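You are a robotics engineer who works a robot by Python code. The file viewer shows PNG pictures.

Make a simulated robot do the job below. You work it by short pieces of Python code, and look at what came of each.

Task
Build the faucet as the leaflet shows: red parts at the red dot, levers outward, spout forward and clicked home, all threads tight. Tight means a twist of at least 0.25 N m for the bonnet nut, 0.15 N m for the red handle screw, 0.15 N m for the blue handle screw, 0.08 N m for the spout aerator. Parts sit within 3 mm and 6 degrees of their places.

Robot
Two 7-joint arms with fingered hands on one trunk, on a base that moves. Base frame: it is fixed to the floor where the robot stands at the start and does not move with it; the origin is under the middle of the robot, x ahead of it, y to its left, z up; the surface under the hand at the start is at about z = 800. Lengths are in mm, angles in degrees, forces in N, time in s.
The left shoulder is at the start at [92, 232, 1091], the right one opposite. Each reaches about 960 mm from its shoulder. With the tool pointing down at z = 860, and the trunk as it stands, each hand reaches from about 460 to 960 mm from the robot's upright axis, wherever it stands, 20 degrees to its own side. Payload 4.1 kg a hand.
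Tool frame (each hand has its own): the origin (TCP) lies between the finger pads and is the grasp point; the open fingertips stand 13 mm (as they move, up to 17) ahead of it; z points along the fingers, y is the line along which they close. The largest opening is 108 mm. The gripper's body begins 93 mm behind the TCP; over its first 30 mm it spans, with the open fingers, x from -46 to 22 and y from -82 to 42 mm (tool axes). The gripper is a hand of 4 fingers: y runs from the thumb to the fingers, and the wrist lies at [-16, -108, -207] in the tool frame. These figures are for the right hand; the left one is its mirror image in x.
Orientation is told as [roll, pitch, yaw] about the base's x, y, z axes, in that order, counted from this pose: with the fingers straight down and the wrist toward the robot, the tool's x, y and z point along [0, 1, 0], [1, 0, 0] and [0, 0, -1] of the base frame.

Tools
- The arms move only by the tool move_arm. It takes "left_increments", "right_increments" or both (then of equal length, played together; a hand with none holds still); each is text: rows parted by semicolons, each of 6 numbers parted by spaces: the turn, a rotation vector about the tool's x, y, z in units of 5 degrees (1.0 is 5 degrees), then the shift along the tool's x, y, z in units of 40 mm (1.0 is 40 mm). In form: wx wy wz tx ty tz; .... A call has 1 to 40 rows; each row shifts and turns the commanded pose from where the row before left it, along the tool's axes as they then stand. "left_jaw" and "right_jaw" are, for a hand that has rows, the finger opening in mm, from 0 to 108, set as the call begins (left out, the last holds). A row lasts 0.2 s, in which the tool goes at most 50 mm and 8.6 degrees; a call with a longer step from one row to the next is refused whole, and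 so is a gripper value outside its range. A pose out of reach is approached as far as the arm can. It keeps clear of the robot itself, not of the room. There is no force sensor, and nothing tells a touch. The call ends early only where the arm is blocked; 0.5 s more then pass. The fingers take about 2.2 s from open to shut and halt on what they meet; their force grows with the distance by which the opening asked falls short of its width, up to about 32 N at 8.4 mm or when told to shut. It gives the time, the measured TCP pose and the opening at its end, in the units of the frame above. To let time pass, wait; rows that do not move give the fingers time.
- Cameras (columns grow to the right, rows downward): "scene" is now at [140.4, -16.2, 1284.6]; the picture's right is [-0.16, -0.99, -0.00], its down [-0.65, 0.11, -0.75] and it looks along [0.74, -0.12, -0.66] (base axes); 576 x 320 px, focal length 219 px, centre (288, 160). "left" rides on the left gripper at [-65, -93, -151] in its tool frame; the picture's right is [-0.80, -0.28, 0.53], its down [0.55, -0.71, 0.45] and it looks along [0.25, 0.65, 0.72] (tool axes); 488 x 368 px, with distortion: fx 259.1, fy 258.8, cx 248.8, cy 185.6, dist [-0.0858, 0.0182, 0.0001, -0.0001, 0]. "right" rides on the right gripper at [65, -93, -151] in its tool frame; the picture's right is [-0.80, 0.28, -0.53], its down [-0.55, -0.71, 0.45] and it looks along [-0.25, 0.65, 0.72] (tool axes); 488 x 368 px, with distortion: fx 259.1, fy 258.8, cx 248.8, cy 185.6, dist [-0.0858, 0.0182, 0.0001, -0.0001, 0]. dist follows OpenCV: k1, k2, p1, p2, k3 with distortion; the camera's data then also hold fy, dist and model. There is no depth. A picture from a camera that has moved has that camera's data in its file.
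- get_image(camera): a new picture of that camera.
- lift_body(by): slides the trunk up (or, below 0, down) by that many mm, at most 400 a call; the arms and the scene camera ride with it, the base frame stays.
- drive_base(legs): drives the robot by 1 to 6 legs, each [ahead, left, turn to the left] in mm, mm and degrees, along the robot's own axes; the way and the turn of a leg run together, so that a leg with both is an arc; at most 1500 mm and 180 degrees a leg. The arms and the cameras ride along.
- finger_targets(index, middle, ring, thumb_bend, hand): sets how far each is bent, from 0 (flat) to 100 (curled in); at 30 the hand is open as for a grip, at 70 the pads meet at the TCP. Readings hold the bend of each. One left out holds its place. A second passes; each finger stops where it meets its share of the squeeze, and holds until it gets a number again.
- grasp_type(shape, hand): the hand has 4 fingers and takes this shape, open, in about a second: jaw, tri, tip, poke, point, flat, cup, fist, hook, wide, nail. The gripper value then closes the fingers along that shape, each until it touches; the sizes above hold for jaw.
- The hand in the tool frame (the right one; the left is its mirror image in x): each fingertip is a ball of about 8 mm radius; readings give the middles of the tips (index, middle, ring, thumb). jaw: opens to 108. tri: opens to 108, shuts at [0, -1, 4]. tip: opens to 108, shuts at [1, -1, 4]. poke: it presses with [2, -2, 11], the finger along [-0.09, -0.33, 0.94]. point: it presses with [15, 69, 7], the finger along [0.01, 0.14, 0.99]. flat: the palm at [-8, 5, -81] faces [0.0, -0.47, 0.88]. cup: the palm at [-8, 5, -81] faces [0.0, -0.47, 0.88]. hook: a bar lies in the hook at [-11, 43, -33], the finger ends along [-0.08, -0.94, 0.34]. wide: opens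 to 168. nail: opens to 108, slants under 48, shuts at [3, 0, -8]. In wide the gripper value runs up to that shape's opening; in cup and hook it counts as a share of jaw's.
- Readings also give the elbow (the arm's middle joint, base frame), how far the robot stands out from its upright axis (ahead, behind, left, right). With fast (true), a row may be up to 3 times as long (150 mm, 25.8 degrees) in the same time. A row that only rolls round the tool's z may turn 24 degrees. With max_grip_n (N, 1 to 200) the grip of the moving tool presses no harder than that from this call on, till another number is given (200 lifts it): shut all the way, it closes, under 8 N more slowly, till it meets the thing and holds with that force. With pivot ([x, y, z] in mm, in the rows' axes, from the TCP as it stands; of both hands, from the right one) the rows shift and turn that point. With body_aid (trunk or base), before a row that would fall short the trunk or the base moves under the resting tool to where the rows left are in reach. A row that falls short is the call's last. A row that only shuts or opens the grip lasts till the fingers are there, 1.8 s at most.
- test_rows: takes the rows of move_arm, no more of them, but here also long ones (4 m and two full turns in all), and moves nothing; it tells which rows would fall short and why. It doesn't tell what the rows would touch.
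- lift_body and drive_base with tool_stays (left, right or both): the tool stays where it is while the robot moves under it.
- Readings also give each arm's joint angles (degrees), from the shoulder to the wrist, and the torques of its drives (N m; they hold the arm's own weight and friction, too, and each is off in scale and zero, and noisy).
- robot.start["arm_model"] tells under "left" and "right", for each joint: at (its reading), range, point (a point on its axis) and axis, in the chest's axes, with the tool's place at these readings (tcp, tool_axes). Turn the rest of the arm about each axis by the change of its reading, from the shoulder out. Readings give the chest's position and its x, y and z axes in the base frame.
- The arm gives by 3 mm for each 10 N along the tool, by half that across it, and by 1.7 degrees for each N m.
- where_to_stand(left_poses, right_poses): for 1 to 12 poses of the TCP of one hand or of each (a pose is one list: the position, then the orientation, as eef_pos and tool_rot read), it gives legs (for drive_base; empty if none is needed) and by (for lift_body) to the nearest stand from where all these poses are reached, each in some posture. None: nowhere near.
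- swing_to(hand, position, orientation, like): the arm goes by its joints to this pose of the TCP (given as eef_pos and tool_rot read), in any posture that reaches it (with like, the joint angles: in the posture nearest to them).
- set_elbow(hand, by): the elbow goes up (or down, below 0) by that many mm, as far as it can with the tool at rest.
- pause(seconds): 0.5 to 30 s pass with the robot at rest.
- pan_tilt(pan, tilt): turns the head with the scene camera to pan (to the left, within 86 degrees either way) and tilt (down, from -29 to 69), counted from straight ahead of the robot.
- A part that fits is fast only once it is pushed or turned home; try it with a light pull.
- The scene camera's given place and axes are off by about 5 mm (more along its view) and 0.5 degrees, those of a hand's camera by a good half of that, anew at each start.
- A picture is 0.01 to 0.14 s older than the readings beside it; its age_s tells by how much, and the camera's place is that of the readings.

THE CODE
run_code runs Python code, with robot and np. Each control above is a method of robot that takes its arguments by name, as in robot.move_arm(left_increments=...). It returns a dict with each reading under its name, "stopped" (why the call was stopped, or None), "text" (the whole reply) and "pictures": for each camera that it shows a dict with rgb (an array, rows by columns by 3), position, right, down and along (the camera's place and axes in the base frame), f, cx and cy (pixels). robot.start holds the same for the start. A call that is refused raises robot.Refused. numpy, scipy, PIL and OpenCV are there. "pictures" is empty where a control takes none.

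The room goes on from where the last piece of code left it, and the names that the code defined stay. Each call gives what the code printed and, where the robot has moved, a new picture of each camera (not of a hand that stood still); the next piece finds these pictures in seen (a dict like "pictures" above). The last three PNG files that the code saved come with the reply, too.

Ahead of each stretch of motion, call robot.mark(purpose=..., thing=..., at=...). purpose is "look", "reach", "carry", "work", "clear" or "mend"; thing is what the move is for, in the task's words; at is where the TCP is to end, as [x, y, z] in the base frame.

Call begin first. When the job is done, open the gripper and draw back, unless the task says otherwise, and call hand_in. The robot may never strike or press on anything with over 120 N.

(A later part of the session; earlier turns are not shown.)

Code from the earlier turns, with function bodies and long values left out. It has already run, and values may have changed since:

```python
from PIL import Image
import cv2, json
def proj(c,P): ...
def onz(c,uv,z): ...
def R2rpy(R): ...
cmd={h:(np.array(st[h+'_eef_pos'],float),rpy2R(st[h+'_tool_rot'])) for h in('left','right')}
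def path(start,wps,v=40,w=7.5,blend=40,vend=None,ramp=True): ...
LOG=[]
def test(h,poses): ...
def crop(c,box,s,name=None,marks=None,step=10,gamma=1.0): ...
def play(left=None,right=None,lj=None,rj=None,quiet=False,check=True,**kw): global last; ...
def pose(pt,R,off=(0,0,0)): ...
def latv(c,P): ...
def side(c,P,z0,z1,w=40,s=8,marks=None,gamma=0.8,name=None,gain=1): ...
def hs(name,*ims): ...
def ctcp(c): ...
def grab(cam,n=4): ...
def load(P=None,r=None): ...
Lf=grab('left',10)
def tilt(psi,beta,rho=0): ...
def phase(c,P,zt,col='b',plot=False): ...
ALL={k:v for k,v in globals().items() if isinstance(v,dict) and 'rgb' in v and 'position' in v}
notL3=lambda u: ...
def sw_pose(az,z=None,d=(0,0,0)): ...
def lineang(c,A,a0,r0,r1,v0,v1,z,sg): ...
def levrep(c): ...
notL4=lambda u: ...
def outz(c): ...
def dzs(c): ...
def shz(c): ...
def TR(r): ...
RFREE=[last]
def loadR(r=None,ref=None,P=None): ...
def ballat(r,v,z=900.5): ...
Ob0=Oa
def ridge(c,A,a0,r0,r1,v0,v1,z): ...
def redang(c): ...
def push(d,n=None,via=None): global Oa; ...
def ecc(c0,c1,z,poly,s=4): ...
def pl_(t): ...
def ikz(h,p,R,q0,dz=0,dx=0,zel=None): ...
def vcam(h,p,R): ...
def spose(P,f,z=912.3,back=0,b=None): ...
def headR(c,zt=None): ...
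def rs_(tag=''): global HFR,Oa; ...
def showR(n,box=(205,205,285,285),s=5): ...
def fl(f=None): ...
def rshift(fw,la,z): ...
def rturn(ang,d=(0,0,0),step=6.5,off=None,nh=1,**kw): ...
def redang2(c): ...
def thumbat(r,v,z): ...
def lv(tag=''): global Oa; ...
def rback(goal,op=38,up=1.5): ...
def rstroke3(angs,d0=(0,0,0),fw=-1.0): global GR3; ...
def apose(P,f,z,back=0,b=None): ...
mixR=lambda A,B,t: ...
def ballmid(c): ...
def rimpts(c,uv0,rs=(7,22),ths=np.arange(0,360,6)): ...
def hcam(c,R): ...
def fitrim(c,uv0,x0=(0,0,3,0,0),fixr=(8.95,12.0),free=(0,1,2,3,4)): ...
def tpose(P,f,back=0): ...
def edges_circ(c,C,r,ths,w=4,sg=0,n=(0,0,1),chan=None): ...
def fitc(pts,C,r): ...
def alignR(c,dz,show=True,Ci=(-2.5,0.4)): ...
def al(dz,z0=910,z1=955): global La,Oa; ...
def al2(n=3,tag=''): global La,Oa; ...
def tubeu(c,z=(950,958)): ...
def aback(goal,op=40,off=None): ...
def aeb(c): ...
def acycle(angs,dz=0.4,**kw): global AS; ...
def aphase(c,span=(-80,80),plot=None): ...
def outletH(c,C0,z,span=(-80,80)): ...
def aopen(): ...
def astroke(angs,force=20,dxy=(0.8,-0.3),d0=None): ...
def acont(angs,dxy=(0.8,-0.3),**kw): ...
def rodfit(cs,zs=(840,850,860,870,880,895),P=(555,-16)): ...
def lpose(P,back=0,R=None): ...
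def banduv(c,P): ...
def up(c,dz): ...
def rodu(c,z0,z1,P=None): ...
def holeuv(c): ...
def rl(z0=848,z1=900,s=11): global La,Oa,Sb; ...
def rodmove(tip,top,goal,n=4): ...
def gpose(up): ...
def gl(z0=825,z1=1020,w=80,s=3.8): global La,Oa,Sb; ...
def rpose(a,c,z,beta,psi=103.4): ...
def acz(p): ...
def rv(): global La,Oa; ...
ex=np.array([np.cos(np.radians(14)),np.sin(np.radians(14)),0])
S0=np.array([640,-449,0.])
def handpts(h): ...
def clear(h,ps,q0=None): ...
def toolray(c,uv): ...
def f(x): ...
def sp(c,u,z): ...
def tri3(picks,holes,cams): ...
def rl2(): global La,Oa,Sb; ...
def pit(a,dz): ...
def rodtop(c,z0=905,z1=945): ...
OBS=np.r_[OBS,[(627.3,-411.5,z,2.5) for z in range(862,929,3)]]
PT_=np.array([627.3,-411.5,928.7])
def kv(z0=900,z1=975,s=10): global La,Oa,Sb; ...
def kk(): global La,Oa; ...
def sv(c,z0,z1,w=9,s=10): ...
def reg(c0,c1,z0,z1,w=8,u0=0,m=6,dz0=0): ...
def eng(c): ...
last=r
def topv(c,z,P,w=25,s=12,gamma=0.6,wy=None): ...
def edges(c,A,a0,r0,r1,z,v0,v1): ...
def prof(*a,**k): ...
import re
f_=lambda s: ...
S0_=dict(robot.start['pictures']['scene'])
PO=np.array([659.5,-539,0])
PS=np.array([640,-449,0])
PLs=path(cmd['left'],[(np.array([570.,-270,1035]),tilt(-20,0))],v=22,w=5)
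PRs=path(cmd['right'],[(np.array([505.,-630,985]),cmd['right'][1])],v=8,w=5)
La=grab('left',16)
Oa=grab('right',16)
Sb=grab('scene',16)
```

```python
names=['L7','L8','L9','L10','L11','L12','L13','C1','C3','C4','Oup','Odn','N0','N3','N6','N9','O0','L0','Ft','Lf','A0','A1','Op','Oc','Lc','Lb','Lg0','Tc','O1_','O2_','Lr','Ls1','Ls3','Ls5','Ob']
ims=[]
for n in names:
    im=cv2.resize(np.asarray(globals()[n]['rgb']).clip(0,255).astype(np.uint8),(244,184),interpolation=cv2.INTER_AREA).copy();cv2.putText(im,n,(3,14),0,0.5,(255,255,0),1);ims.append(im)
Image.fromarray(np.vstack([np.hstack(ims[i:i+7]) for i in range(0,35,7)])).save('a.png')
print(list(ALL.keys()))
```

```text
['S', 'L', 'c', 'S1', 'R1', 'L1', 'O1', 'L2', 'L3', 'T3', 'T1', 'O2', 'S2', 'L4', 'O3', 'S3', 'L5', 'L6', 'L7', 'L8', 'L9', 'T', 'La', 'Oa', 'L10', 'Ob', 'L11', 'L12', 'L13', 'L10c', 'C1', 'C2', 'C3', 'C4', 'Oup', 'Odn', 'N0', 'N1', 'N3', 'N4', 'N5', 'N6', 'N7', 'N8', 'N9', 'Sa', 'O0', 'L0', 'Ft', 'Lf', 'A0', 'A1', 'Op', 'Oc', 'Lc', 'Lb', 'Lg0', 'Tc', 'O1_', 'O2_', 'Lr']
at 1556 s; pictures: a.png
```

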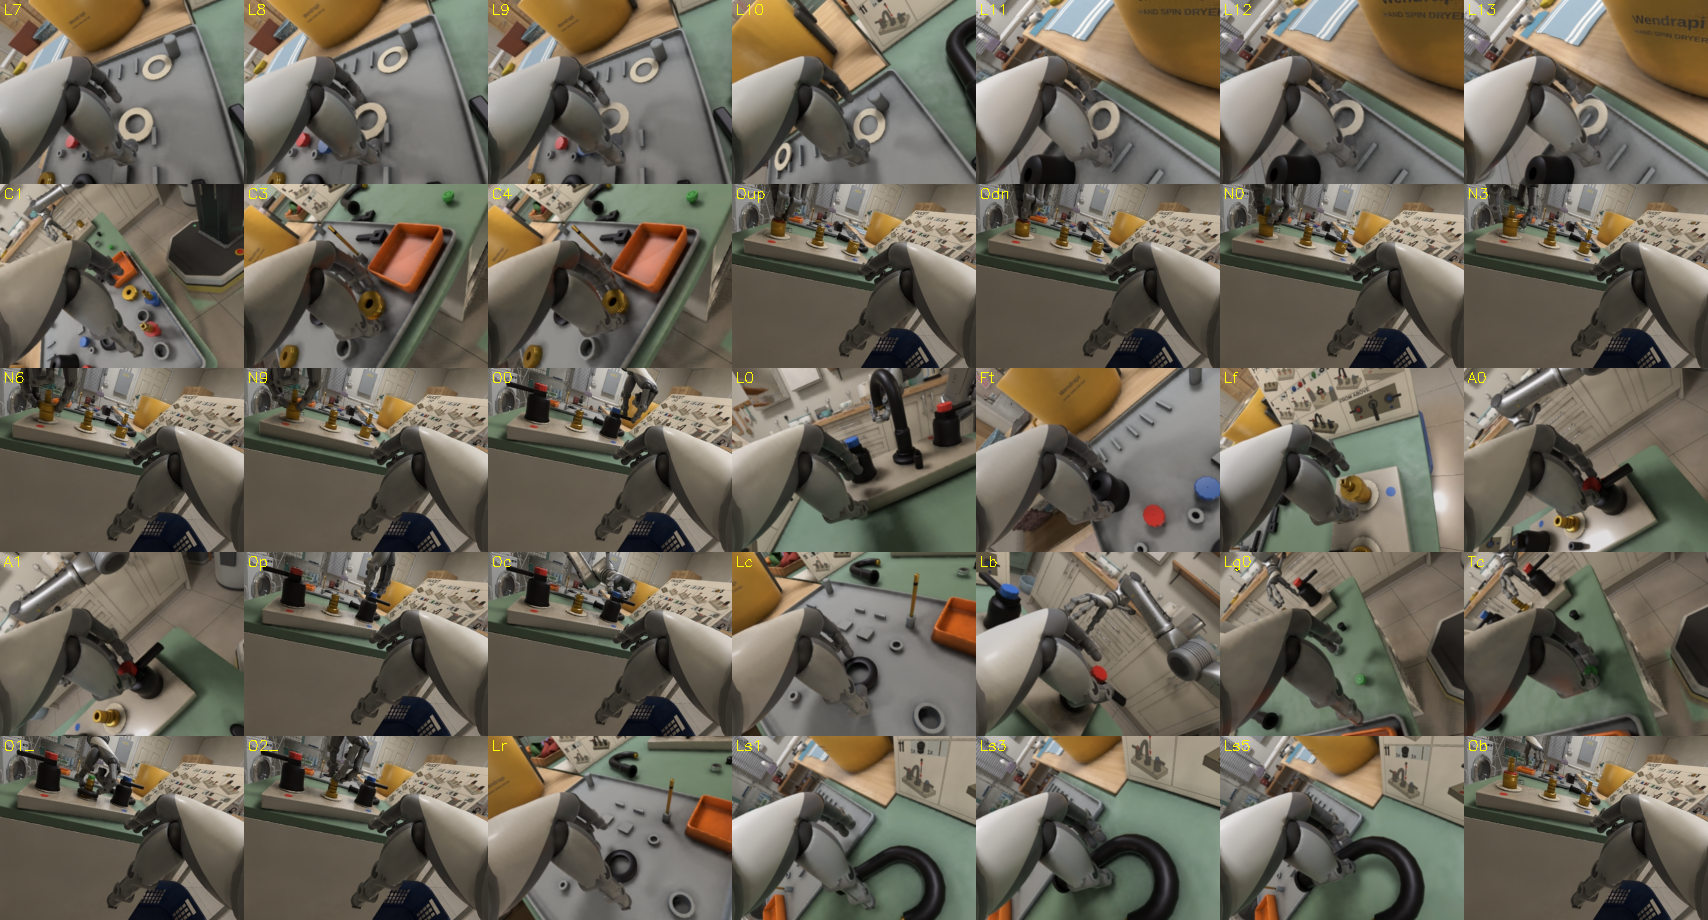

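```python
c_=Lf;print(np.array(c_['position']).round())
Image.fromarray(crop(c_,(225,195,325,295),9,step=10,gamma=0.7)).save('a.png')
hs('b.png',topv(c_,833.5,(740,-420),90,4,gamma=0.8))
import glob
print(len(glob.glob('pics/*')),sorted(glob.glob('pics/*'))[:8])
```

```text
[ 681. -524. 1044.]
22806 ['pics/000_left.json', 'pics/000_left.png', 'pics/000_right.json', 'pics/000_right.png', 'pics/000_scene.json', 'pics/000_scene.png', 'pics/001_left.json', 'pics/001_left.png']
at 1556 s; pictures: a.png, b.png
```

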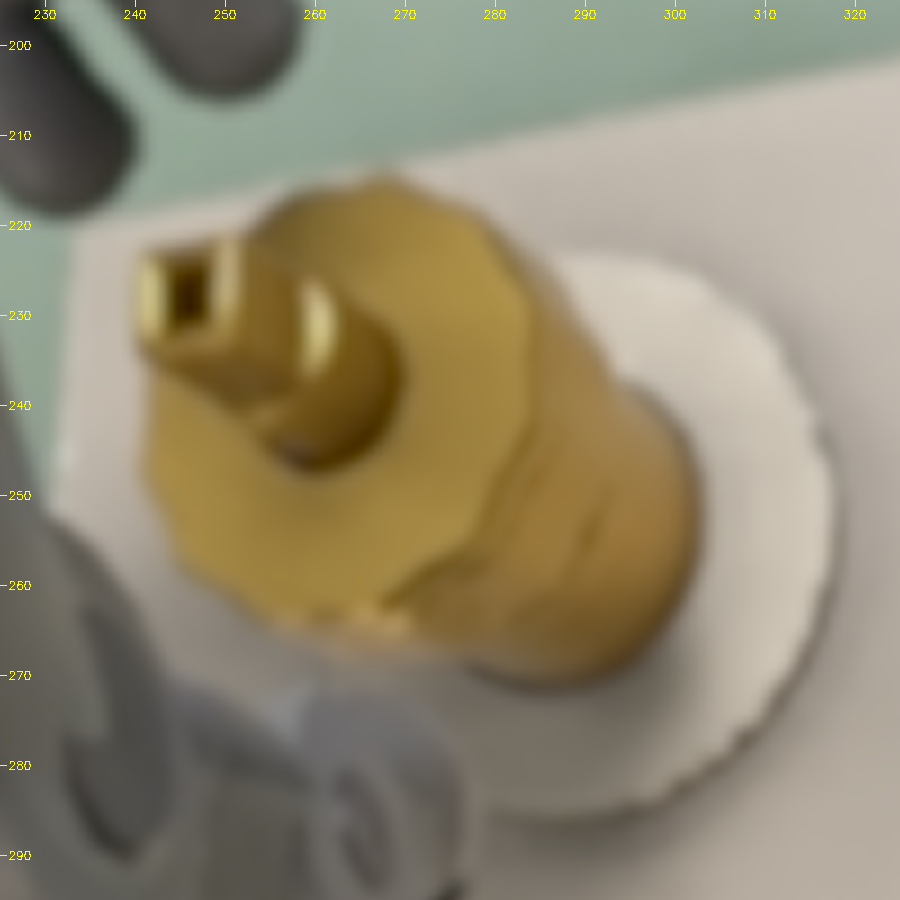

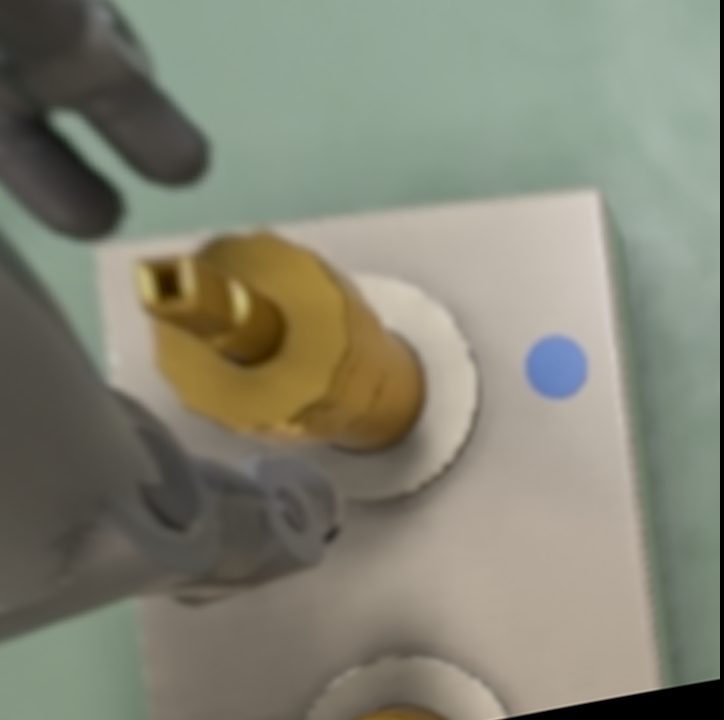

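```python
import json
print(open('pics/001_left.json').read()[:700])
Pst=onz(Lf,(245.5,228),903);print(Pst)
print('deck',edges(Lf,(Pst[0],Pst[1]),6,-70,30,833.5,-74,-54),edges(Lf,(Pst[0],Pst[1]),96,-55,-25,833.5,-56,-36))
hs('a.png',topv(Lf,903,Pst,9,40,gamma=0.8))
for a0 in (6,96): print(a0,edges(Lf,Pst,a0,-2.5,2.6,903,-6,6))
```

```text
{"position": [581.6, -44.7, 1233.9], "right": [-0.2839, -0.7972, -0.5327], "down": [-0.7066, 0.5495, -0.4458], "along": [0.6482, 0.2498, -0.7194], "f": 259.1, "cx": 248.8, "cy": 185.6, "fy": 258.8, "dist": [-0.0858, 0.0182, 0.0001, -0.0001, 0], "model": "radial", "age_s": 0.091}
[ 733.17 -421.5   903.  ]
deck [(-71.4, -1.0, 5.9, 0.2), (-64.5, 1.0, 6.6, 0.08)] [(-43.6, 1.0, 96.0, 0.06)]
6 [(-5.0, 1.0, 6.4, 0.03), (-2.0, -1.0, 8.2, 0.1), (1.4, 1.0, 11.5, 0.15)]
96 [(-4.1, -1.0, 93.3, 0.28), (2.3, 1.0, 78.5, 0.41), (4.7, -1.0, 80.2, 0.31)]
at 1556 s; pictures: a.png
```

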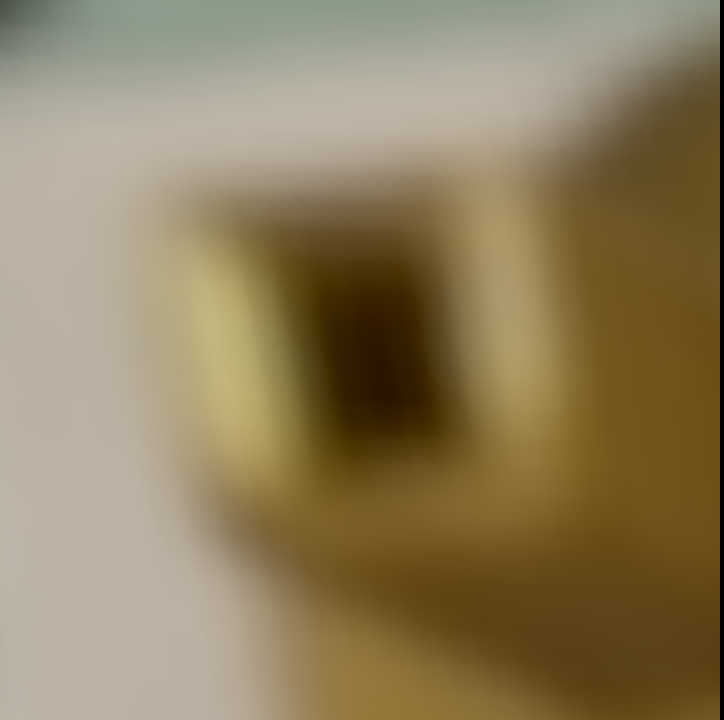

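```python
files=sorted(glob.glob('pics/*_left.json'),key=lambda s:int(s.split('/')[1].split('_')[0]))
groups=[];Pq=np.array([546,-442,903.])
for f in files:
    d=json.load(open(f));p=np.array(d['position']);i=int(f.split('/')[1].split('_')[0])
    if np.linalg.norm(p-Pq)>260: continue
    if groups and np.linalg.norm(groups[-1][0]-p)<0.01: groups[-1][2].append(f)
    else: groups.append([p,d,[f],i])
groups=[g for g in groups if len(g[2])>=3];print(len(groups),groups[0][3],groups[-1][3])
def gl_(g):
    d={k:(np.array(v) if isinstance(v,list) else v) for k,v in g[1].items()};d['rgb']=np.mean([np.asarray(Image.open(f[:-4]+'png').convert('RGB'),np.float32) for f in g[2]],0);return d
ims=[];keep=[]
for k,g in enumerate(groups):
    d=gl_(g);uv=proj(d,Pq)
    if not(20<uv[0]<468 and 20<uv[1]<348) or (Pq-d['position'])@d['along']<0: continue
    im=topv(d,903,Pq,25,2.2,gamma=0.8).copy();cv2.putText(im,str(k),(2,12),0,0.4,(255,255,0),1);ims.append(im[:110,:110]);keep.append(k)
print(len(ims))
ims=ims[:150];ims+=[ims[0]*0]*((-len(ims))%15)
Image.fromarray(np.vstack([np.hstack(ims[i:i+15]) for i in range(0,len(ims),15)])).save('a.png')
```

```text
402 120 12021
233
at 1556 s; pictures: a.png
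```

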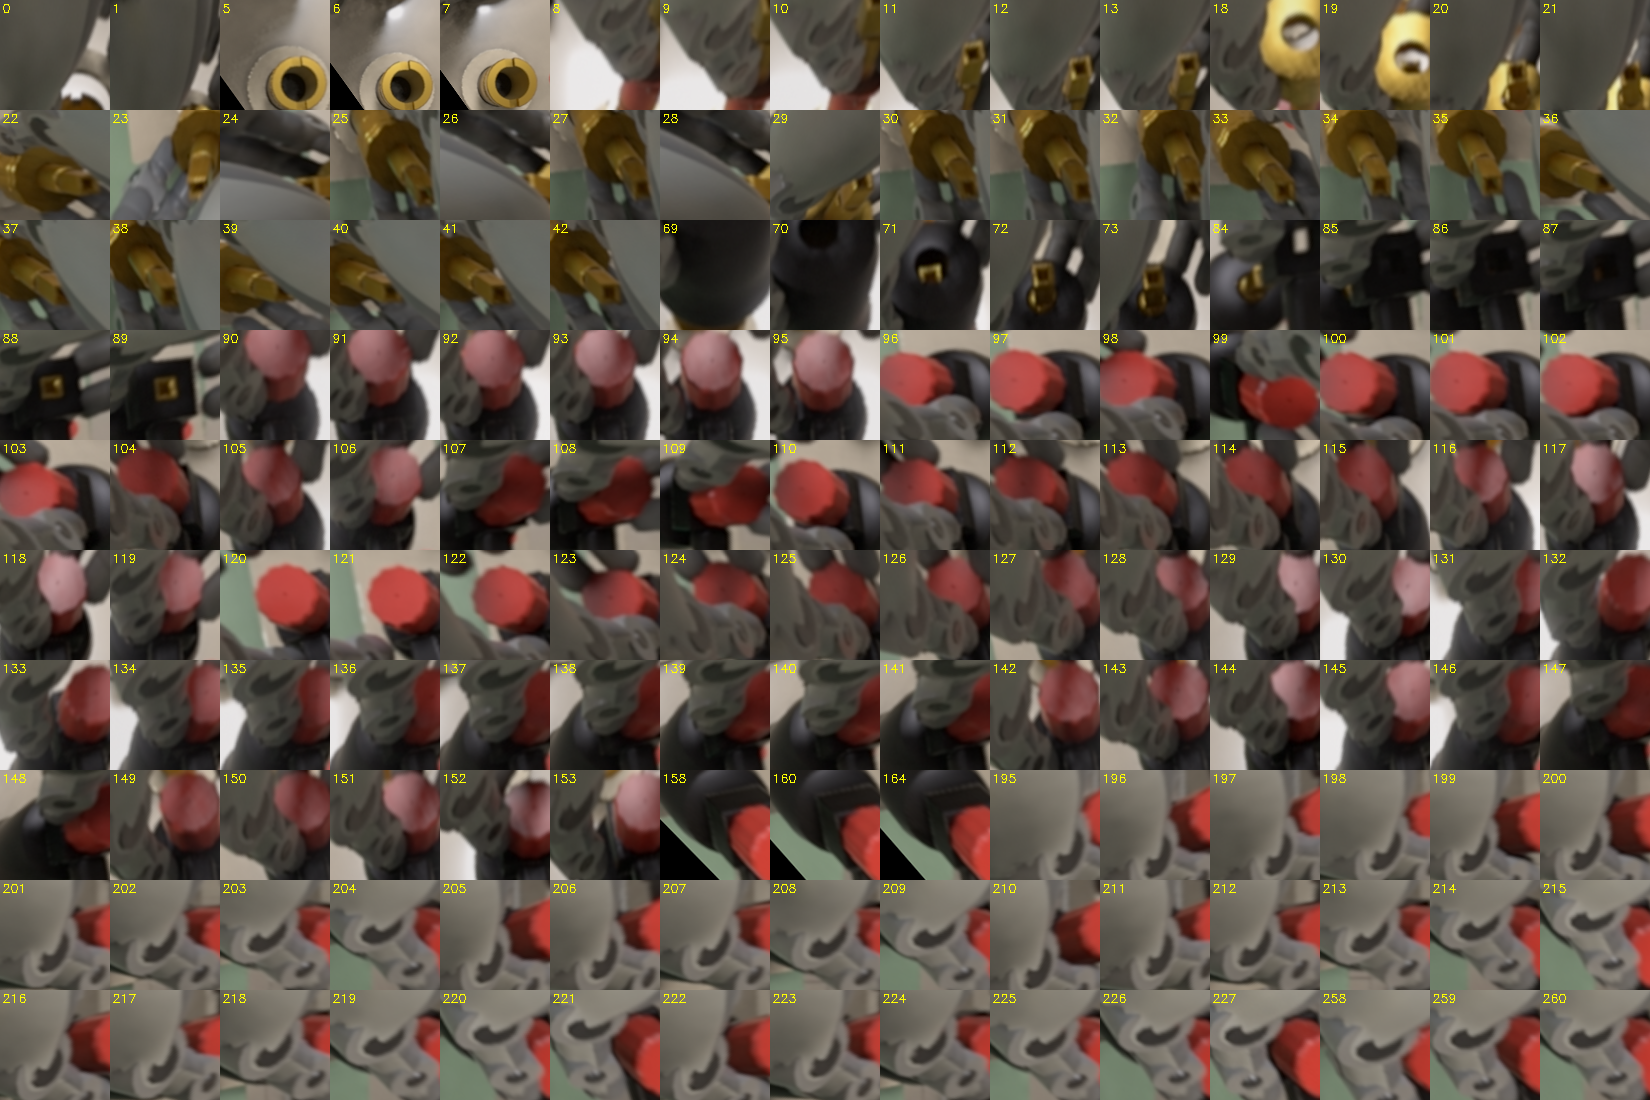

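```python
ims=[]
cen={72:(1143-1100,275-220),73:(1252-1210+0,275-220),71:(930-880,273-220),88:(52,388-330),89:(165-110,388-330),42:(613-550,293-220),34:(1380-1320,185-110),84:(1255-1210,278-220)}
cen[72]=(1043-990,275-220);cen[73]=(1152-1100,275-220)
for k,(u,v) in cen.items():
    d=gl_(groups[k]);P_=np.array([Pq[0]+25-v/2.2,Pq[1]+25-u/2.2])
    im=topv(d,903,P_,9,22,gamma=0.6).copy()[:396,:396];cv2.putText(im,str(k),(2,14),0,0.5,(255,255,0),1);ims.append(im)
    print(k,len(groups[k][2]),P_.round(1),[(e[0],e[2]) for e in edges(d,P_,5,-2.5,2.6,903,-6,6)],[(e[0],round(e[2]-90,1)) for e in edges(d,P_,95,-2.5,2.6,903,-6,6)])
Image.fromarray(np.vstack([np.hstack(ims[:4]),np.hstack(ims[4:])])).save('a.png')
hs('b.png',*[topv(gl_(groups[k]),833.5,(560,-445),110,2,gamma=0.8) for k in (72,73,89)])
```

```text
72 5 [ 546.  -441.1] [(-5.2, 4.7), (-2.0, 3.3), (2.6, 11.2), (4.8, 12.0)] [(-5.4, 5.3), (-3.0, 8.0), (2.0, 6.0), (4.6, 7.2)]
73 4 [ 546.  -440.6] [(-5.4, 15.7), (-2.4, nan), (2.4, 14.3), (4.3, 14.6)] [(-5.3, 3.9), (-1.7, 5.9), (3.1, 2.0), (5.4, 5.3)]
71 5 [ 546.9 -439.7] [(-5.3, 3.9), (-2.3, 6.5), (2.7, -0.4), (5.3, 9.2)] [(-4.0, 10.4), (-0.4, 13.7)]
88 9 [ 544.6 -440.6] [(-4.9, 10.5), (-0.8, 21.8), (2.9, 11.3), (5.3, 6.2)] [(-5.5, -2.8), (-0.9, -16.4), (1.9, -1.5), (4.5, 3.7)]
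89 4 [ 544.6 -442. ] [(-5.2, 8.9), (-1.6, 11.3), (2.6, 4.0), (5.1, 5.4)] [(-5.3, 2.9), (2.4, 12.6), (5.1, 8.2)]
42 5 [ 537.8 -445.6] [(-4.5, 23.5), (-2.4, 12.5), (-0.4, 6.9), (4.1, 2.7)] [(-3.9, 7.7), (1.8, 24.9), (5.1, -3.5)]
34 5 [ 536.9 -444.3] [(-4.8, 1.4), (-2.4, 9.3), (3.2, -5.3)] [(-3.2, 8.2), (1.6, 0.4)]
84 9 [ 544.6 -437.5] [(-2.9, 8.1), (1.0, 9.0), (3.8, 5.5)] [(-5.6, nan), (-3.6, 6.8), (4.5, 14.5)]
at 1556 s; pictures: a.png, b.png
```

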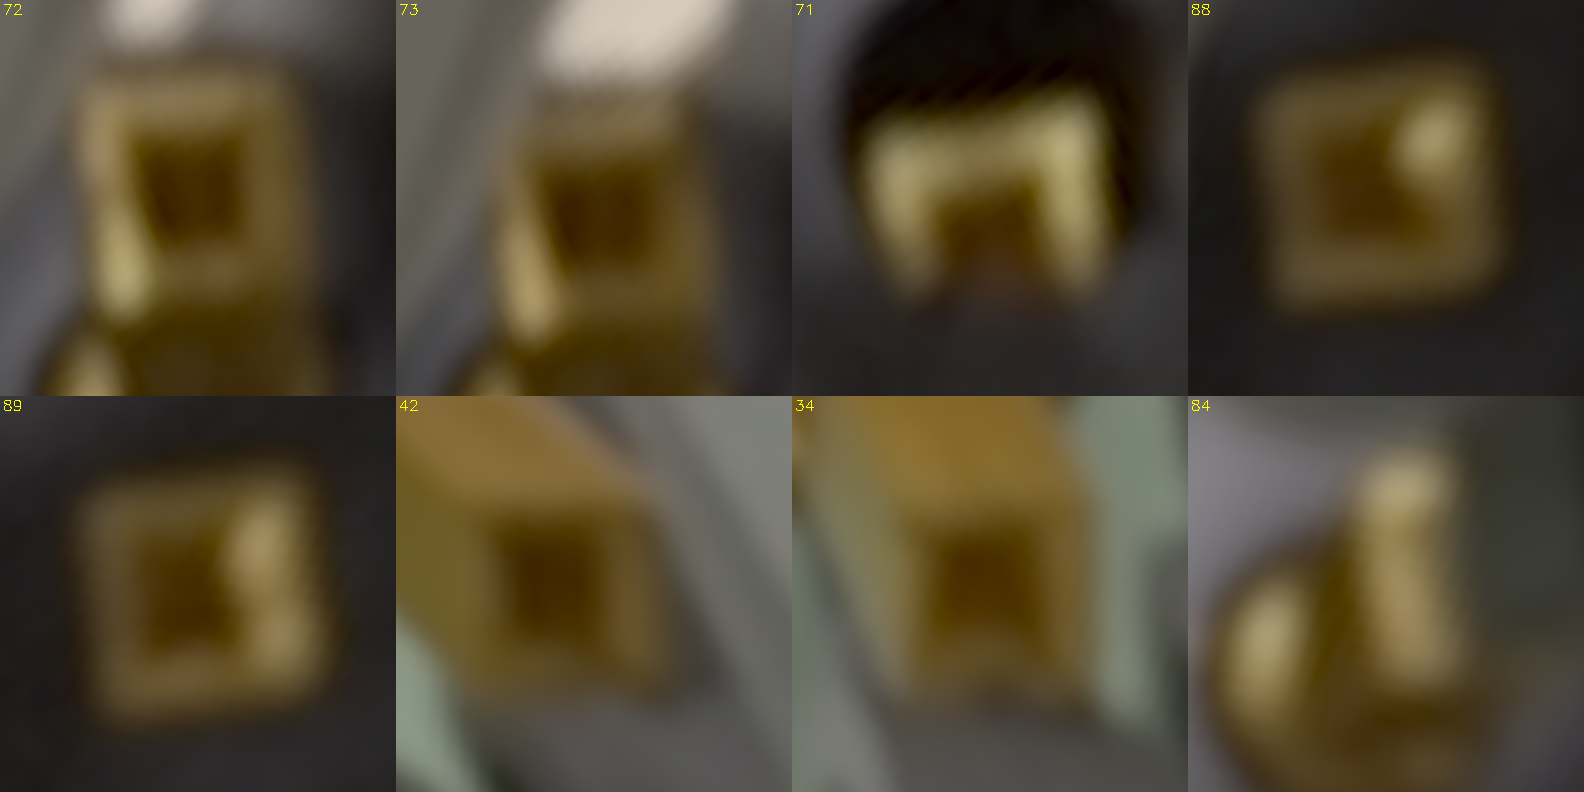

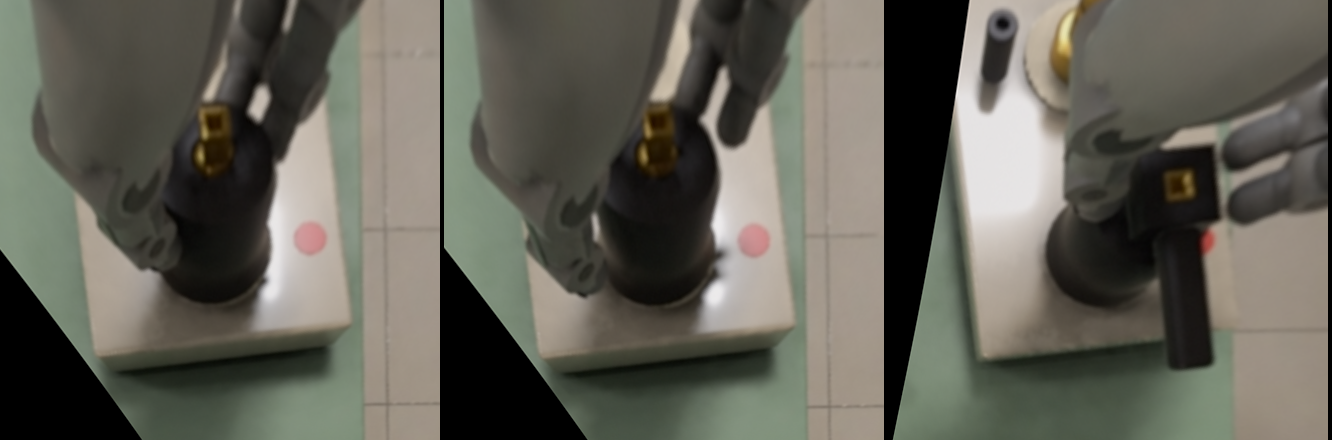

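```python
def load_groups(cam,i0=0):
    fs=sorted(glob.glob('pics/*_%s.json'%cam),key=lambda s:int(s.split('/')[1].split('_')[0]));G=[]
    for f in fs:
        i=int(f.split('/')[1].split('_')[0])
        if i<i0: continue
        d=json.load(open(f));p=np.array(d['position'])
        if G and np.linalg.norm(G[-1][0]-p)<0.01: G[-1][2].append(f)
        else: G.append([p,d,[f],i])
    return G
GR=load_groups('right',6000)
ks=[k for k,g in enumerate(GR) if np.linalg.norm(g[0]-np.array(Ob0['position']))<2];print(ks,len(GR))
k0=ks[0]
ims=[]
for k in range(k0,min(k0+112,len(GR))):
    d=gl_(GR[k]);im=topv(d,905,np.array([520,-470]),62,0.95,gamma=0.6).copy()[:117,:117];cv2.putText(im,'%d/%d'%(k,len(GR[k][2])),(2,11),0,0.38,(255,255,0),1);ims.append(im)
ims+=[ims[0]*0]*((-len(ims))%14)
Image.fromarray(np.vstack([np.hstack(ims[i:i+14]) for i in range(0,len(ims),14)])).save('a.png')
for k in (88,89):
    d=gl_(groups[k]);print(k,edges(d,(545,-441),6.5,-40,40,833.5,52,74),edges(d,(545,-441),96.5,-5,55,833.5,40,62),edges(d,(545,-441),186.5,20,56,905,-12,12))
```

```text
[90] 254
88 [(66.9, -1.0, 6.6, 0.06), (69.7, -1.0, 6.7, 0.06), (73.2, 1.0, 6.6, 0.07)] [(47.8, -1.0, 96.6, 0.06), (51.6, 1.0, 96.8, 0.1)] [(-10.9, -1.0, 186.7, 0.15), (3.8, 1.0, 187.8, 0.04)]
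89 [(65.6, -1.0, 6.6, 0.06), (68.3, -1.0, 6.7, 0.07), (72.0, 1.0, 6.7, 0.09)] [(48.8, -1.0, 96.6, 0.06), (52.6, 1.0, 96.9, 0.11)] [(-10.2, -1.0, 184.6, 0.25), (4.5, 1.0, 185.9, 0.06)]
at 1556 s; pictures: a.png
```

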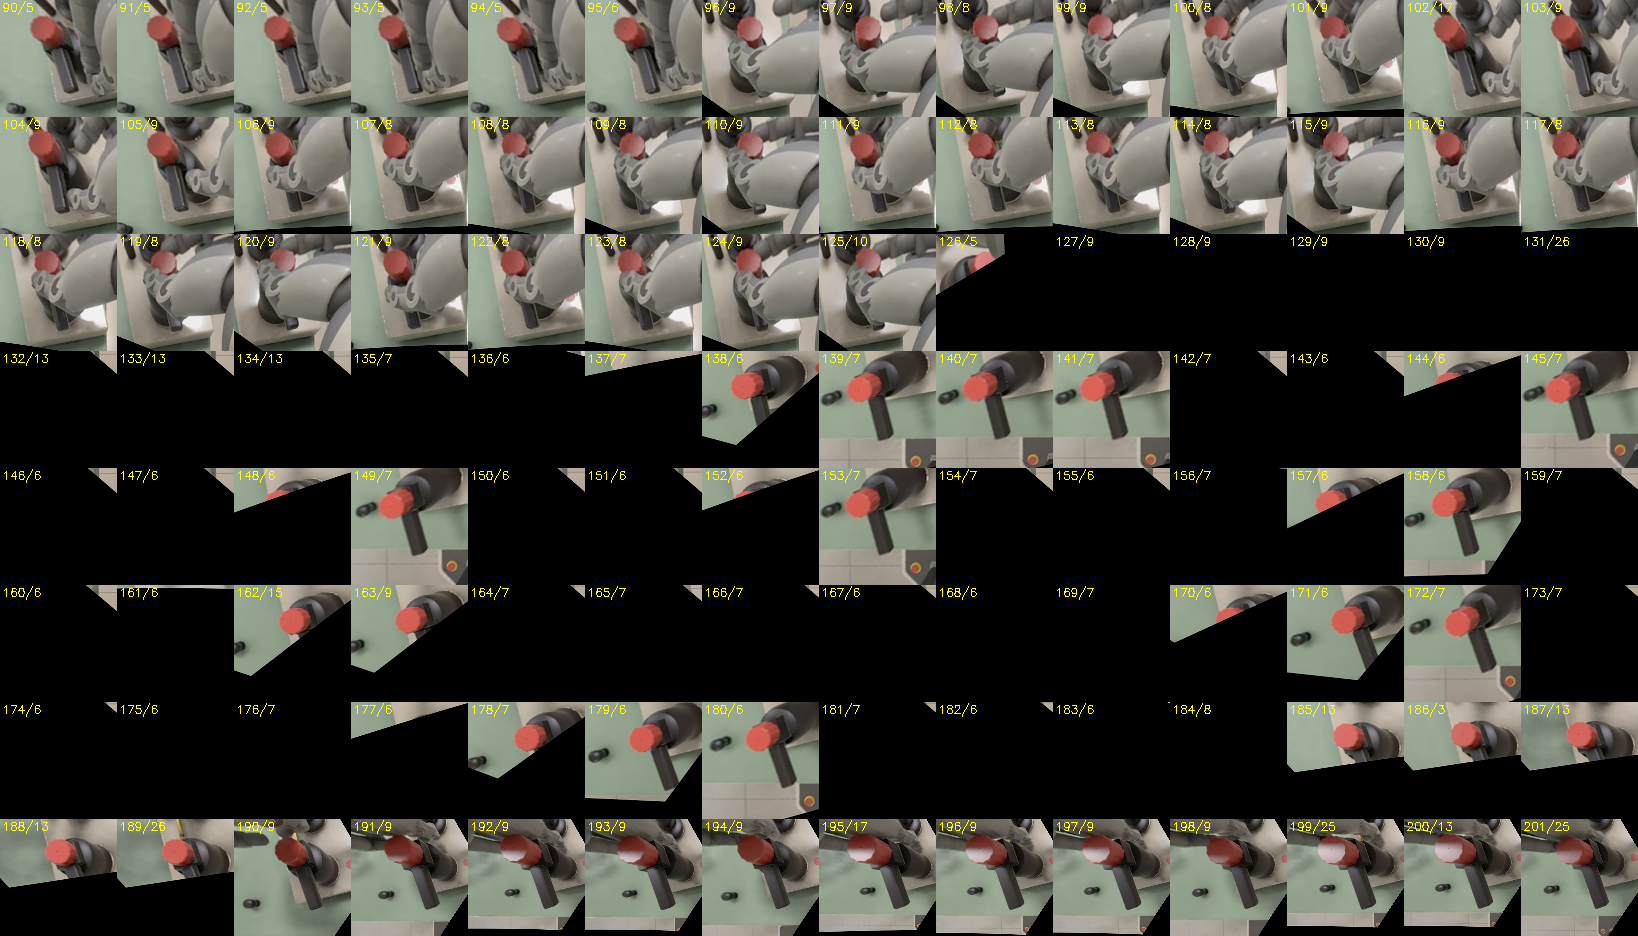

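```python
def lev(d,a0):
    ph=phase(d,(545,-467),917,'r');C=ph[2]
    ee=[e[2] for e in edges(d,C,a0,30,58,905,-16,16) if e[3]<0.25 and abs(e[2]-a0)<6]
    dk=[round(e[2]-90,1) for e in edges(d,C,a0-5-90,-62,-25,833.5,42,60)+edges(d,C,a0-5-90,25,60,833.5,42,60) if e[3]<0.25]
    return ph[0],C.tolist(),ee,dk
for k in (95,102,105,139,140,141,145,149,153,158,172,179,180,190,191,194,198,201):
    d=gl_(GR[k])
    try: print(k,d['position'].round(),lev(d,195 if k<170 else 199))
    except Exception as e: print(k,e)
```

```text
95 [ 443. -584. 1060.] (11.3, [543.6, -461.1], [195.6, 196.6, 196.2, 196.6, 198.1, 198.7], [10.3, 10.7, 10.9, 11.0])
102 [ 422. -568. 1041.] (12.9, [541.4, -462.7], [196.6, 195.8, 196.0, 196.5], [10.7, 10.2])
105 [ 430. -571. 1062.] (7.8, [544.5, -461.3], [192.2, 192.1, 191.6, 193.6], [10.2, 10.5, 10.9, 11.0])
139 [ 630. -628. 1100.] (8.6, [547.0, -460.9], [194.4, 193.9], [10.7, 10.6])
140 [ 632. -627. 1098.] (10.8, [548.2, -460.4], [194.6, 194.0], [10.6, 10.6])
141 [ 632. -629. 1098.] (10.2, [548.3, -460.6], [194.7, 194.4], [10.6, 10.5, 9.7])
145 [ 642. -629. 1096.] (9.3, [546.9, -458.2], [195.6], [10.6])
149 [ 643. -631. 1096.] (9.2, [548.4, -461.5], [195.8], [10.7])
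153 [ 643. -627. 1098.] (9.9, [549.3, -459.9], [195.8], [10.8])
158 [ 612. -620. 1098.] (10.6, [548.4, -460.3], [195.8, 195.4], [])
172 [ 646. -638. 1094.] (13.8, [548.1, -475.0], [199.7], [14.2])
179 [ 609. -624. 1094.] (15.6, [546.9, -476.9], [199.6], [])
180 [ 639. -638. 1094.] (16.5, [549.5, -477.5], [199.5, 198.8], [13.9])
190 [ 502. -548. 1011.] (11.7, [543.4, -476.1], [200.1, 198.9, 198.6], [])
191 [ 516. -543.  976.] (0.8, [543.2, -475.2], [200.2], [])
194 [ 514. -544.  988.] (29.8, [544.3, -475.5], [200.0, 198.5], [])
198 [ 521. -542.  984.] (3.3, [543.7, -476.0], [200.2], [])
201 [ 526. -538.  979.] (1.4, [543.7, -475.1], [], [])
at 1556 s; pictures: none, as the robot has not moved
```

```python
ims=[]
for k in range(105,126):
    d=gl_(GR[k]);ph=phase(d,(545,-460),917,'r');C=ph[2]
    im=prof(d,C,190.3,-18,72,905,-25,25);im=cv2.resize((255*(im/255)**0.55).astype(np.uint8),(160,288)).copy();cv2.line(im,(80,0),(80,288),(255,255,0),1);cv2.putText(im,'%d %.0f'%(k,ph[0]),(2,12),0,0.45,(255,255,0),1);ims.append(im)
ims+=[ims[0]*0]
Image.fromarray(np.vstack([np.hstack(ims[:11]),np.hstack(ims[11:])])).save('a.png')
GS=load_groups('scene',GR[100][3])
out=[]
for g in GS:
    if g[3]>GR[186][3]: break
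    d=gl_(g)
    try:
        ee=[(e[0],e[2]) for e in edges(d,(546,-460 if g[3]<GR[163][3] else -474),195,22,60,905,-18,14) if e[3]<0.3]
        out.append((g[3],len(g[2]),[e[1] for e in ee]))
    except Exception as e: pass
print([(k,GR[k][3]) for k in (105,110,115,120,125,126,139,141,145,149,153,163,172)])
for o in out: print(o)
```

```text
[(105, 8456), (110, 8508), (115, 8562), (120, 8616), (125, 8671), (126, 8692), (139, 8955), (141, 8997), (145, 9079), (149, 9160), (153, 9241), (163, 9470), (172, 9669)]
(8410, 1, [])
(8423, 1, [])
(8442, 1, [])
(8453, 1, [])
(8464, 1, [])
(8475, 1, [])
(8516, 1, [])
(8529, 1, [])
(8570, 1, [])
(8583, 1, [])
(8624, 1, [])
(8637, 1, [])
(8668, 1, [])
(8679, 2, [])
(8696, 1, [])
(8714, 1, [195.1, 194.7])
(8725, 1, [194.4, 194.2])
(8736, 1, [194.4, 194.5])
(8747, 1, [194.5, 194.7, 194.4])
(8758, 2, [194.9, 194.2, 195.1])
(8804, 1, [195.2])
(8831, 1, [195.1])
(8858, 1, [195.8])
(8879, 1, [])
(8920, 1, [])
(8961, 1, [])
(8982, 1, [])
(9003, 1, [])
(9024, 1, [])
(9085, 1, [197.3])
(9166, 1, [])
(9247, 1, [197.1])
(9268, 1, [])
(9309, 1, [])
(9370, 1, [])
(9431, 9, [])
(9478, 9, [])
(9507, 1, [])
(9530, 1, [])
(9553, 1, [])
(9614, 1, [])
(9675, 1, [197.1])
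(9696, 1, [])
(9757, 1, [])
(9798, 1, [])
(9859, 1, [])
(9920, 2, [])
(9950, 9, [198.3])
(9969, 9, [198.3])
at 1556 s; pictures: a.png
```

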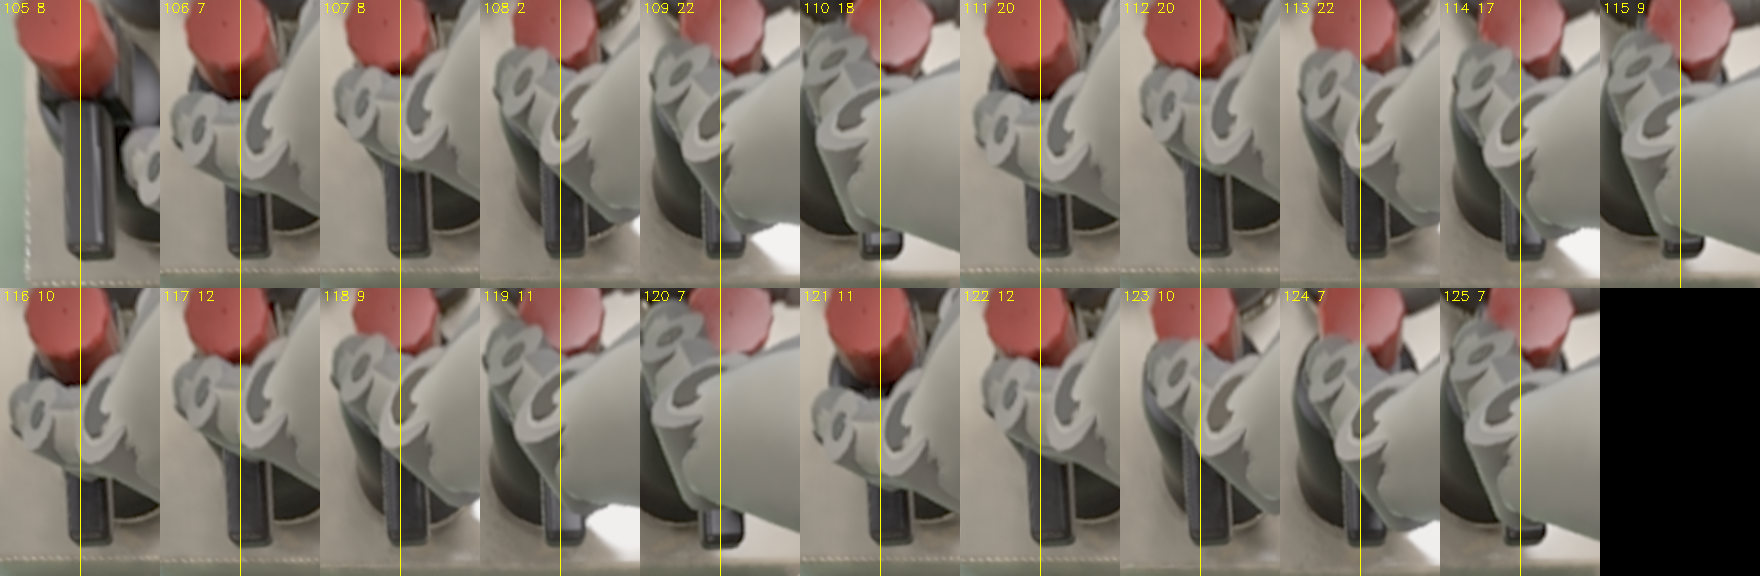

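```python
OBS=np.r_[OBS,[(626,-410,z,8.7) for z in (925,933)]]
ny=np.array([-ex[1],ex[0],0]);PD=S0-120*ex+47*ny+[0,0,833.5];print(PD.round(1))
for psi,rho in((-76,-35),(-60,-35),(-50,-35),(-60,-25)):
    R_=tilt(psi,0,rho);ps_=pose(PD+[0,0,8],R_,(-2,1,3));print(psi,rho,ps_[0].round(),ikz('left',*ps_,last['left_joint angles']),clear('left',[ps_]))
RPu=tilt(30,-40);print(R2rpy(RPu))
PP0=(np.array([500.,-525,902]),RPu);print(ikz('right',*PP0,last['right_joint angles']),clear('right',[PP0]))
t=LOG[646];print(t[:900])
```

```text
[ 512.2 -432.4  833.5]
-76 -35 [ 514. -429.  843.] (array([ 62.45,  42.38, -81.78, 118.06,  11.14, -15.76,  58.39]), array([410., 108., 964.]), np.float64(0.0), 26) [(7, 5)]
-60 -35 [ 513. -429.  843.] (array([ 68.25,  41.39, -91.41, 121.12, -15.14, -35.74,  91.89]), array([426.,  93., 990.]), np.float64(0.0), 23) [(8, 2)]
-50 -35 [ 512. -429.  843.] (array([  80.32,   38.4 , -104.97,  123.59,  -19.75,  -52.93,  110.12]), array([ 453.,   55., 1051.]), np.float64(0.0), 20) [(7, 2)]
-60 -25 [ 513. -430.  844.] (array([ 80.82,  41.04, -98.58, 122.74,   0.07, -37.46,  91.17]), array([ 449.,   68., 1063.]), np.float64(0.0), 21) [(1, 4)]
[40.  0. 30.]
(array([ 22.6 ,  64.15,  -7.69, 127.88,  98.88, -66.66,  33.19]), array([ 206., -876.,  930.]), np.float64(0.0), 16) [(23, 2)]
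time_s: 1214.3
left_eef_pos: [645.9, -465.1, 995.0]
left_tool_rot: [-16.4, 0.7, 13.4]
left_opening: 15.6
left_shape: tri
left_bend: [65.0, 65.0, 100.0, 61.0]
left_fingertips: [[-11.2, 14.9, 4.4], [12.3, 15.2, 4.0], [26.9, -4.0, -71.0], [-0.4, -18.0, 1.6]]
left_joint angles: [108.7, 26.5, -86.9, 99.9, 67.9, -75.2, 121.5]
left_joint torques: [21.13, 5.62, 4.75, -3.61, 0.44, -0.69, -0.33]
left_elbow: [456.3, -82.6, 1224.2]
right_eef_pos: [497.6, -507.6, 901.4]
right_tool_rot: [40.5, 0.2, 27.9]
right_opening: 0.0
right_shape: tip
right_bend: [70.0, 95.0, 96.0, 70.0]
right_fingertips: [[1.1, 2.0, 3.7], [-9.6, -4.0, -54.3], [-27.0, -6.7, -61.3], [1.4, -6.9, 3.2]]
right_joint angles: [27.6, 74.4, -19.9, 131.5, 99.0, -52.4, 37.8]
right_joint torques: [15.63, 13.99, 9.81, 1.76, -0.83, 1.05, 0.11]
right_elbow: [203.1, -898.5, 991.3]
left joints allow a turn about the tool's z of: [70.0, -90.0]
rig
at 1556 s; pictures: none, as the robot has not moved
```

```python
PD=S0-126*ex+50*ny+[0,0,833.5];RD=tilt(-62,0,-42);PD0=pose(PD+[0,0,22],RD,(-2,1,3))
PLs=path(cmd['left'],[(PD0[0]+[0,70,75],mixR(cmd['left'][1],RD,0.9)),PD0],v=30,w=7,blend=40)
PRs=path(cmd['right'],[(PP0[0]+[2,-30,25],RPu),PP0],v=16,w=5,blend=25)
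print(clear('left',PLs),clear('right',PRs),ikz('left',*PD0,last['left_joint angles']))
_=test('left',PLs);_=test('right',PRs)
robot.mark(purpose="mend", thing="red lever", at=list(PP0[0].round()))
r=robot.grasp_type(shape='poke',hand='left');r=robot.grasp_type(shape='tip',hand='right');last=r
r=play(left=PLs,right=PRs,rj=0,max_grip_n=200)
RFREE.append(last);print(load().round(1),last['left_elbow'],last['left_fingertips'],last['right_fingertips'])
def lv():
    global Oa,La
    Oa=grab('right',10);La=grab('left',6);ph=phase(Oa,(545,-476),917,'r');C=ph[2]
    ee=[e[2] for e in edges(Oa,C,197,32,58,905,-16,12) if e[3]<0.25];dk=[round(e[2]-90,1) for e in edges(Oa,C,104,-25,55,833.5,42,60) if e[3]<0.35]
    print('screw',ph[0],C,'lever',ee,'deck',dk,'R',loadR().round(1),'L',load().round(1))
    hs('a.png',topv(Oa,905,(520,-485),60,5,marks_=None) if False else topv(Oa,905,(520,-485),60,5),side(La,PD,815,930,60,5,None,0.6))
lv()
```

```text
[(151, 2), (142, 2), (129, 2), (118, 2), (110, 2), (104, 2), (101, 2), (101, 2), (84, 2), (61, 2), (38, 2), (24, 2), (19, 2)] [(145, 4), (138, 4), (128, 4), (119, 4), (112, 4), (102, 0), (90, 2), (77, 2), (64, 2), (51, 2), (37, 2), (27, 2), (23, 2)] (array([ 57.08,  40.91, -81.65, 121.3 , -19.68, -30.73,  85.01]), array([396., 108., 930.]), np.float64(0.0), 23)
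every row is in reach
left fingertips at the last pose, as now bent (base frame): [[520.0, -475.0, 896.0], [537.0, -466.0, 895.0], [509.0, -374.0, 897.0], [492.0, -385.0, 815.0]]
every row is in reach
right fingertips at the last pose, as now bent (base frame): [[550.0, -493.0, 901.0], [515.0, -562.0, 936.0], [521.0, -581.0, 931.0], [448.0, -560.0, 897.0]]
left t 1561.5 pos [ 506.7 -427.9  856.5] rot [-0.3, -41.7, -61.7] err [ 0.58 -0.3  -0.56] [0.16 0.34 0.1 ] open 0.2 q [ 71  43 -96 119 -36 -33 112] 
right t 1561.5 pos [ 498.4 -525.6  902.6] rot [39.9, 0.0, 30.4] err [-1.6 -0.6  0.6] [-0.09 -0.05  0.4 ] open 80.9 q [ 25  72 -14 129 103 -58  32] 
[-1.2  1.9  0.4  0.1  0.1  0.1] [430.9, 99.4, 1010.0] [[-2.4, 0.2, 3.4], [7.8, -4.4, -50.6], [27.0, -7.6, -59.4], [-6.0, -3.8, -43.9]] [[-0.3, 57.3, 5.3], [-8.6, -4.2, -51.0], [-26.2, -8.6, -59.3], [-2.9, -33.0, 2.9]]
screw 14.2 [ 545.1 -475. ] lever [199.2, 199.9, 199.4, 198.7] deck [14.3] R [-0.  0. -0. -0.  0.  0.] L [-1.2  1.9  0.4  0.1  0.1  0.1]
at 1564 s; pictures: scene, right, left, a.png
```

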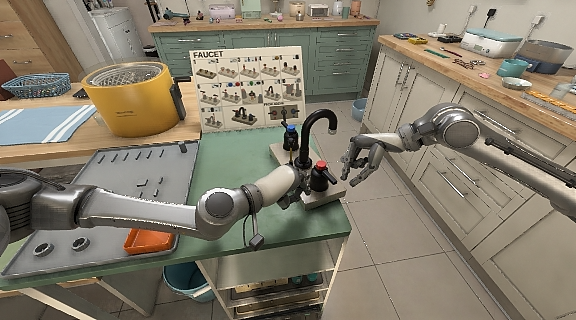

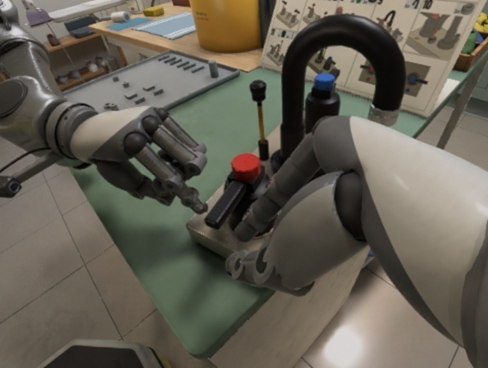

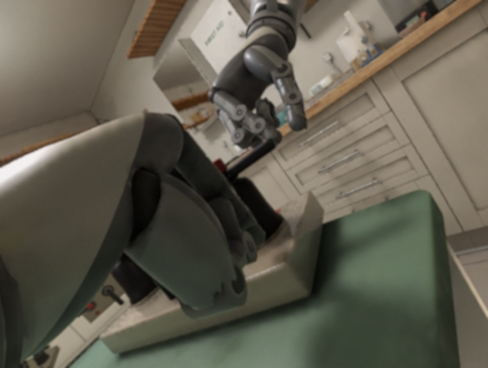

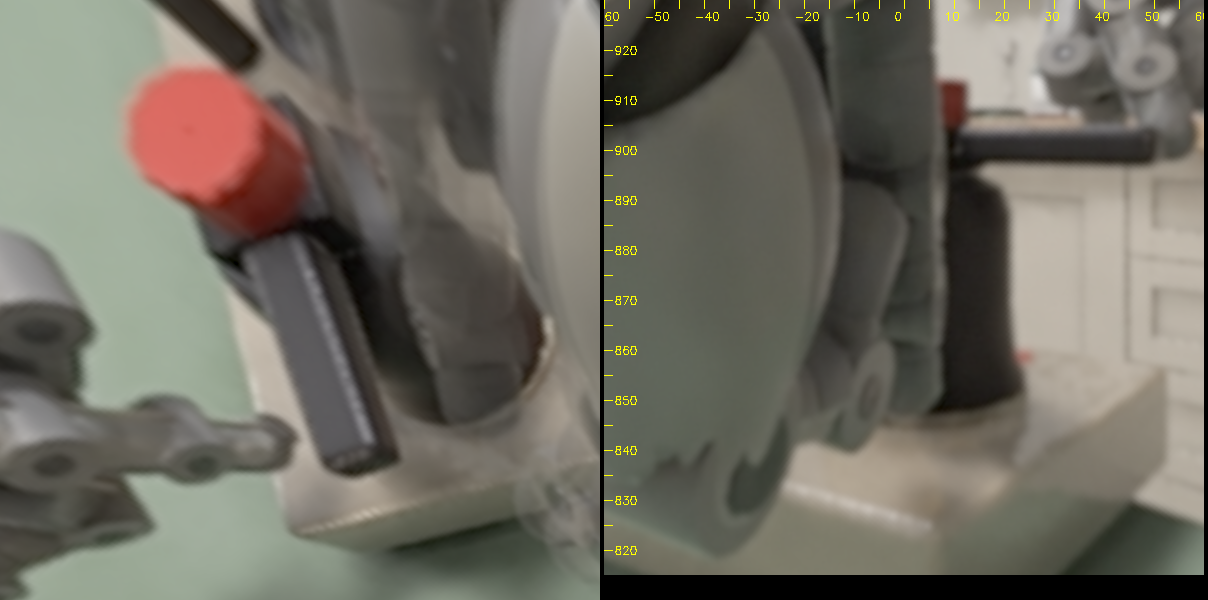

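```python
r=robot.get_image(camera='right')
print(r['text'][:2500])
from PIL import Image
Image.fromarray(r['pictures']['right']['rgb']).resize((976,736),Image.LANCZOS).save('r.png')
r2=robot.get_image(camera='left');Image.fromarray(r2['pictures']['left']['rgb']).resize((976,736),Image.LANCZOS).save('l.png')
r3=robot.get_image(camera='scene');Image.fromarray(r3['pictures']['scene']['rgb']).resize((1152,640),Image.LANCZOS).save('s.png')
print(LOG[-1][:600])
print(cmd)
```

```text
taken
time_s: 1561.5
left_eef_pos: [506.7, -427.9, 856.5]
left_tool_rot: [-0.3, -41.7, -61.7]
left_opening: 0.2
left_shape: poke
left_bend: [71.0, 93.0, 95.0, 100.0]
left_fingertips: [[-2.4, 0.2, 3.4], [7.8, -4.4, -50.6], [27.0, -7.6, -59.4], [-6.0, -3.8, -43.9]]
left_joint angles: [71.0, 43.3, -96.1, 118.8, -36.1, -33.2, 112.3]
left_joint torques: [25.52, 5.1, 9.92, 4.21, -0.27, -0.42, -0.01]
left_elbow: [430.9, 99.4, 1010.0]
right_eef_pos: [498.4, -525.6, 902.6]
right_tool_rot: [39.9, 0.0, 30.4]
right_opening: 80.9
right_shape: tip
right_bend: [32.0, 93.0, 95.0, 48.0]
right_fingertips: [[-0.3, 57.
{'left': (array([ 506.12, -427.6 ,  857.06]), array([[ 0.88,  0.35,  0.31],
       [ 0.47, -0.66, -0.59],
       [ 0.  ,  0.67, -0.74]])), 'right': (array([ 500., -525.,  902.]), array([[-0.38,  0.87, -0.32],
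       [ 0.66,  0.5 ,  0.56],
       [ 0.64,  0.  , -0.77]]))}
at 1564 s; pictures: r.png, l.png, s.png
```

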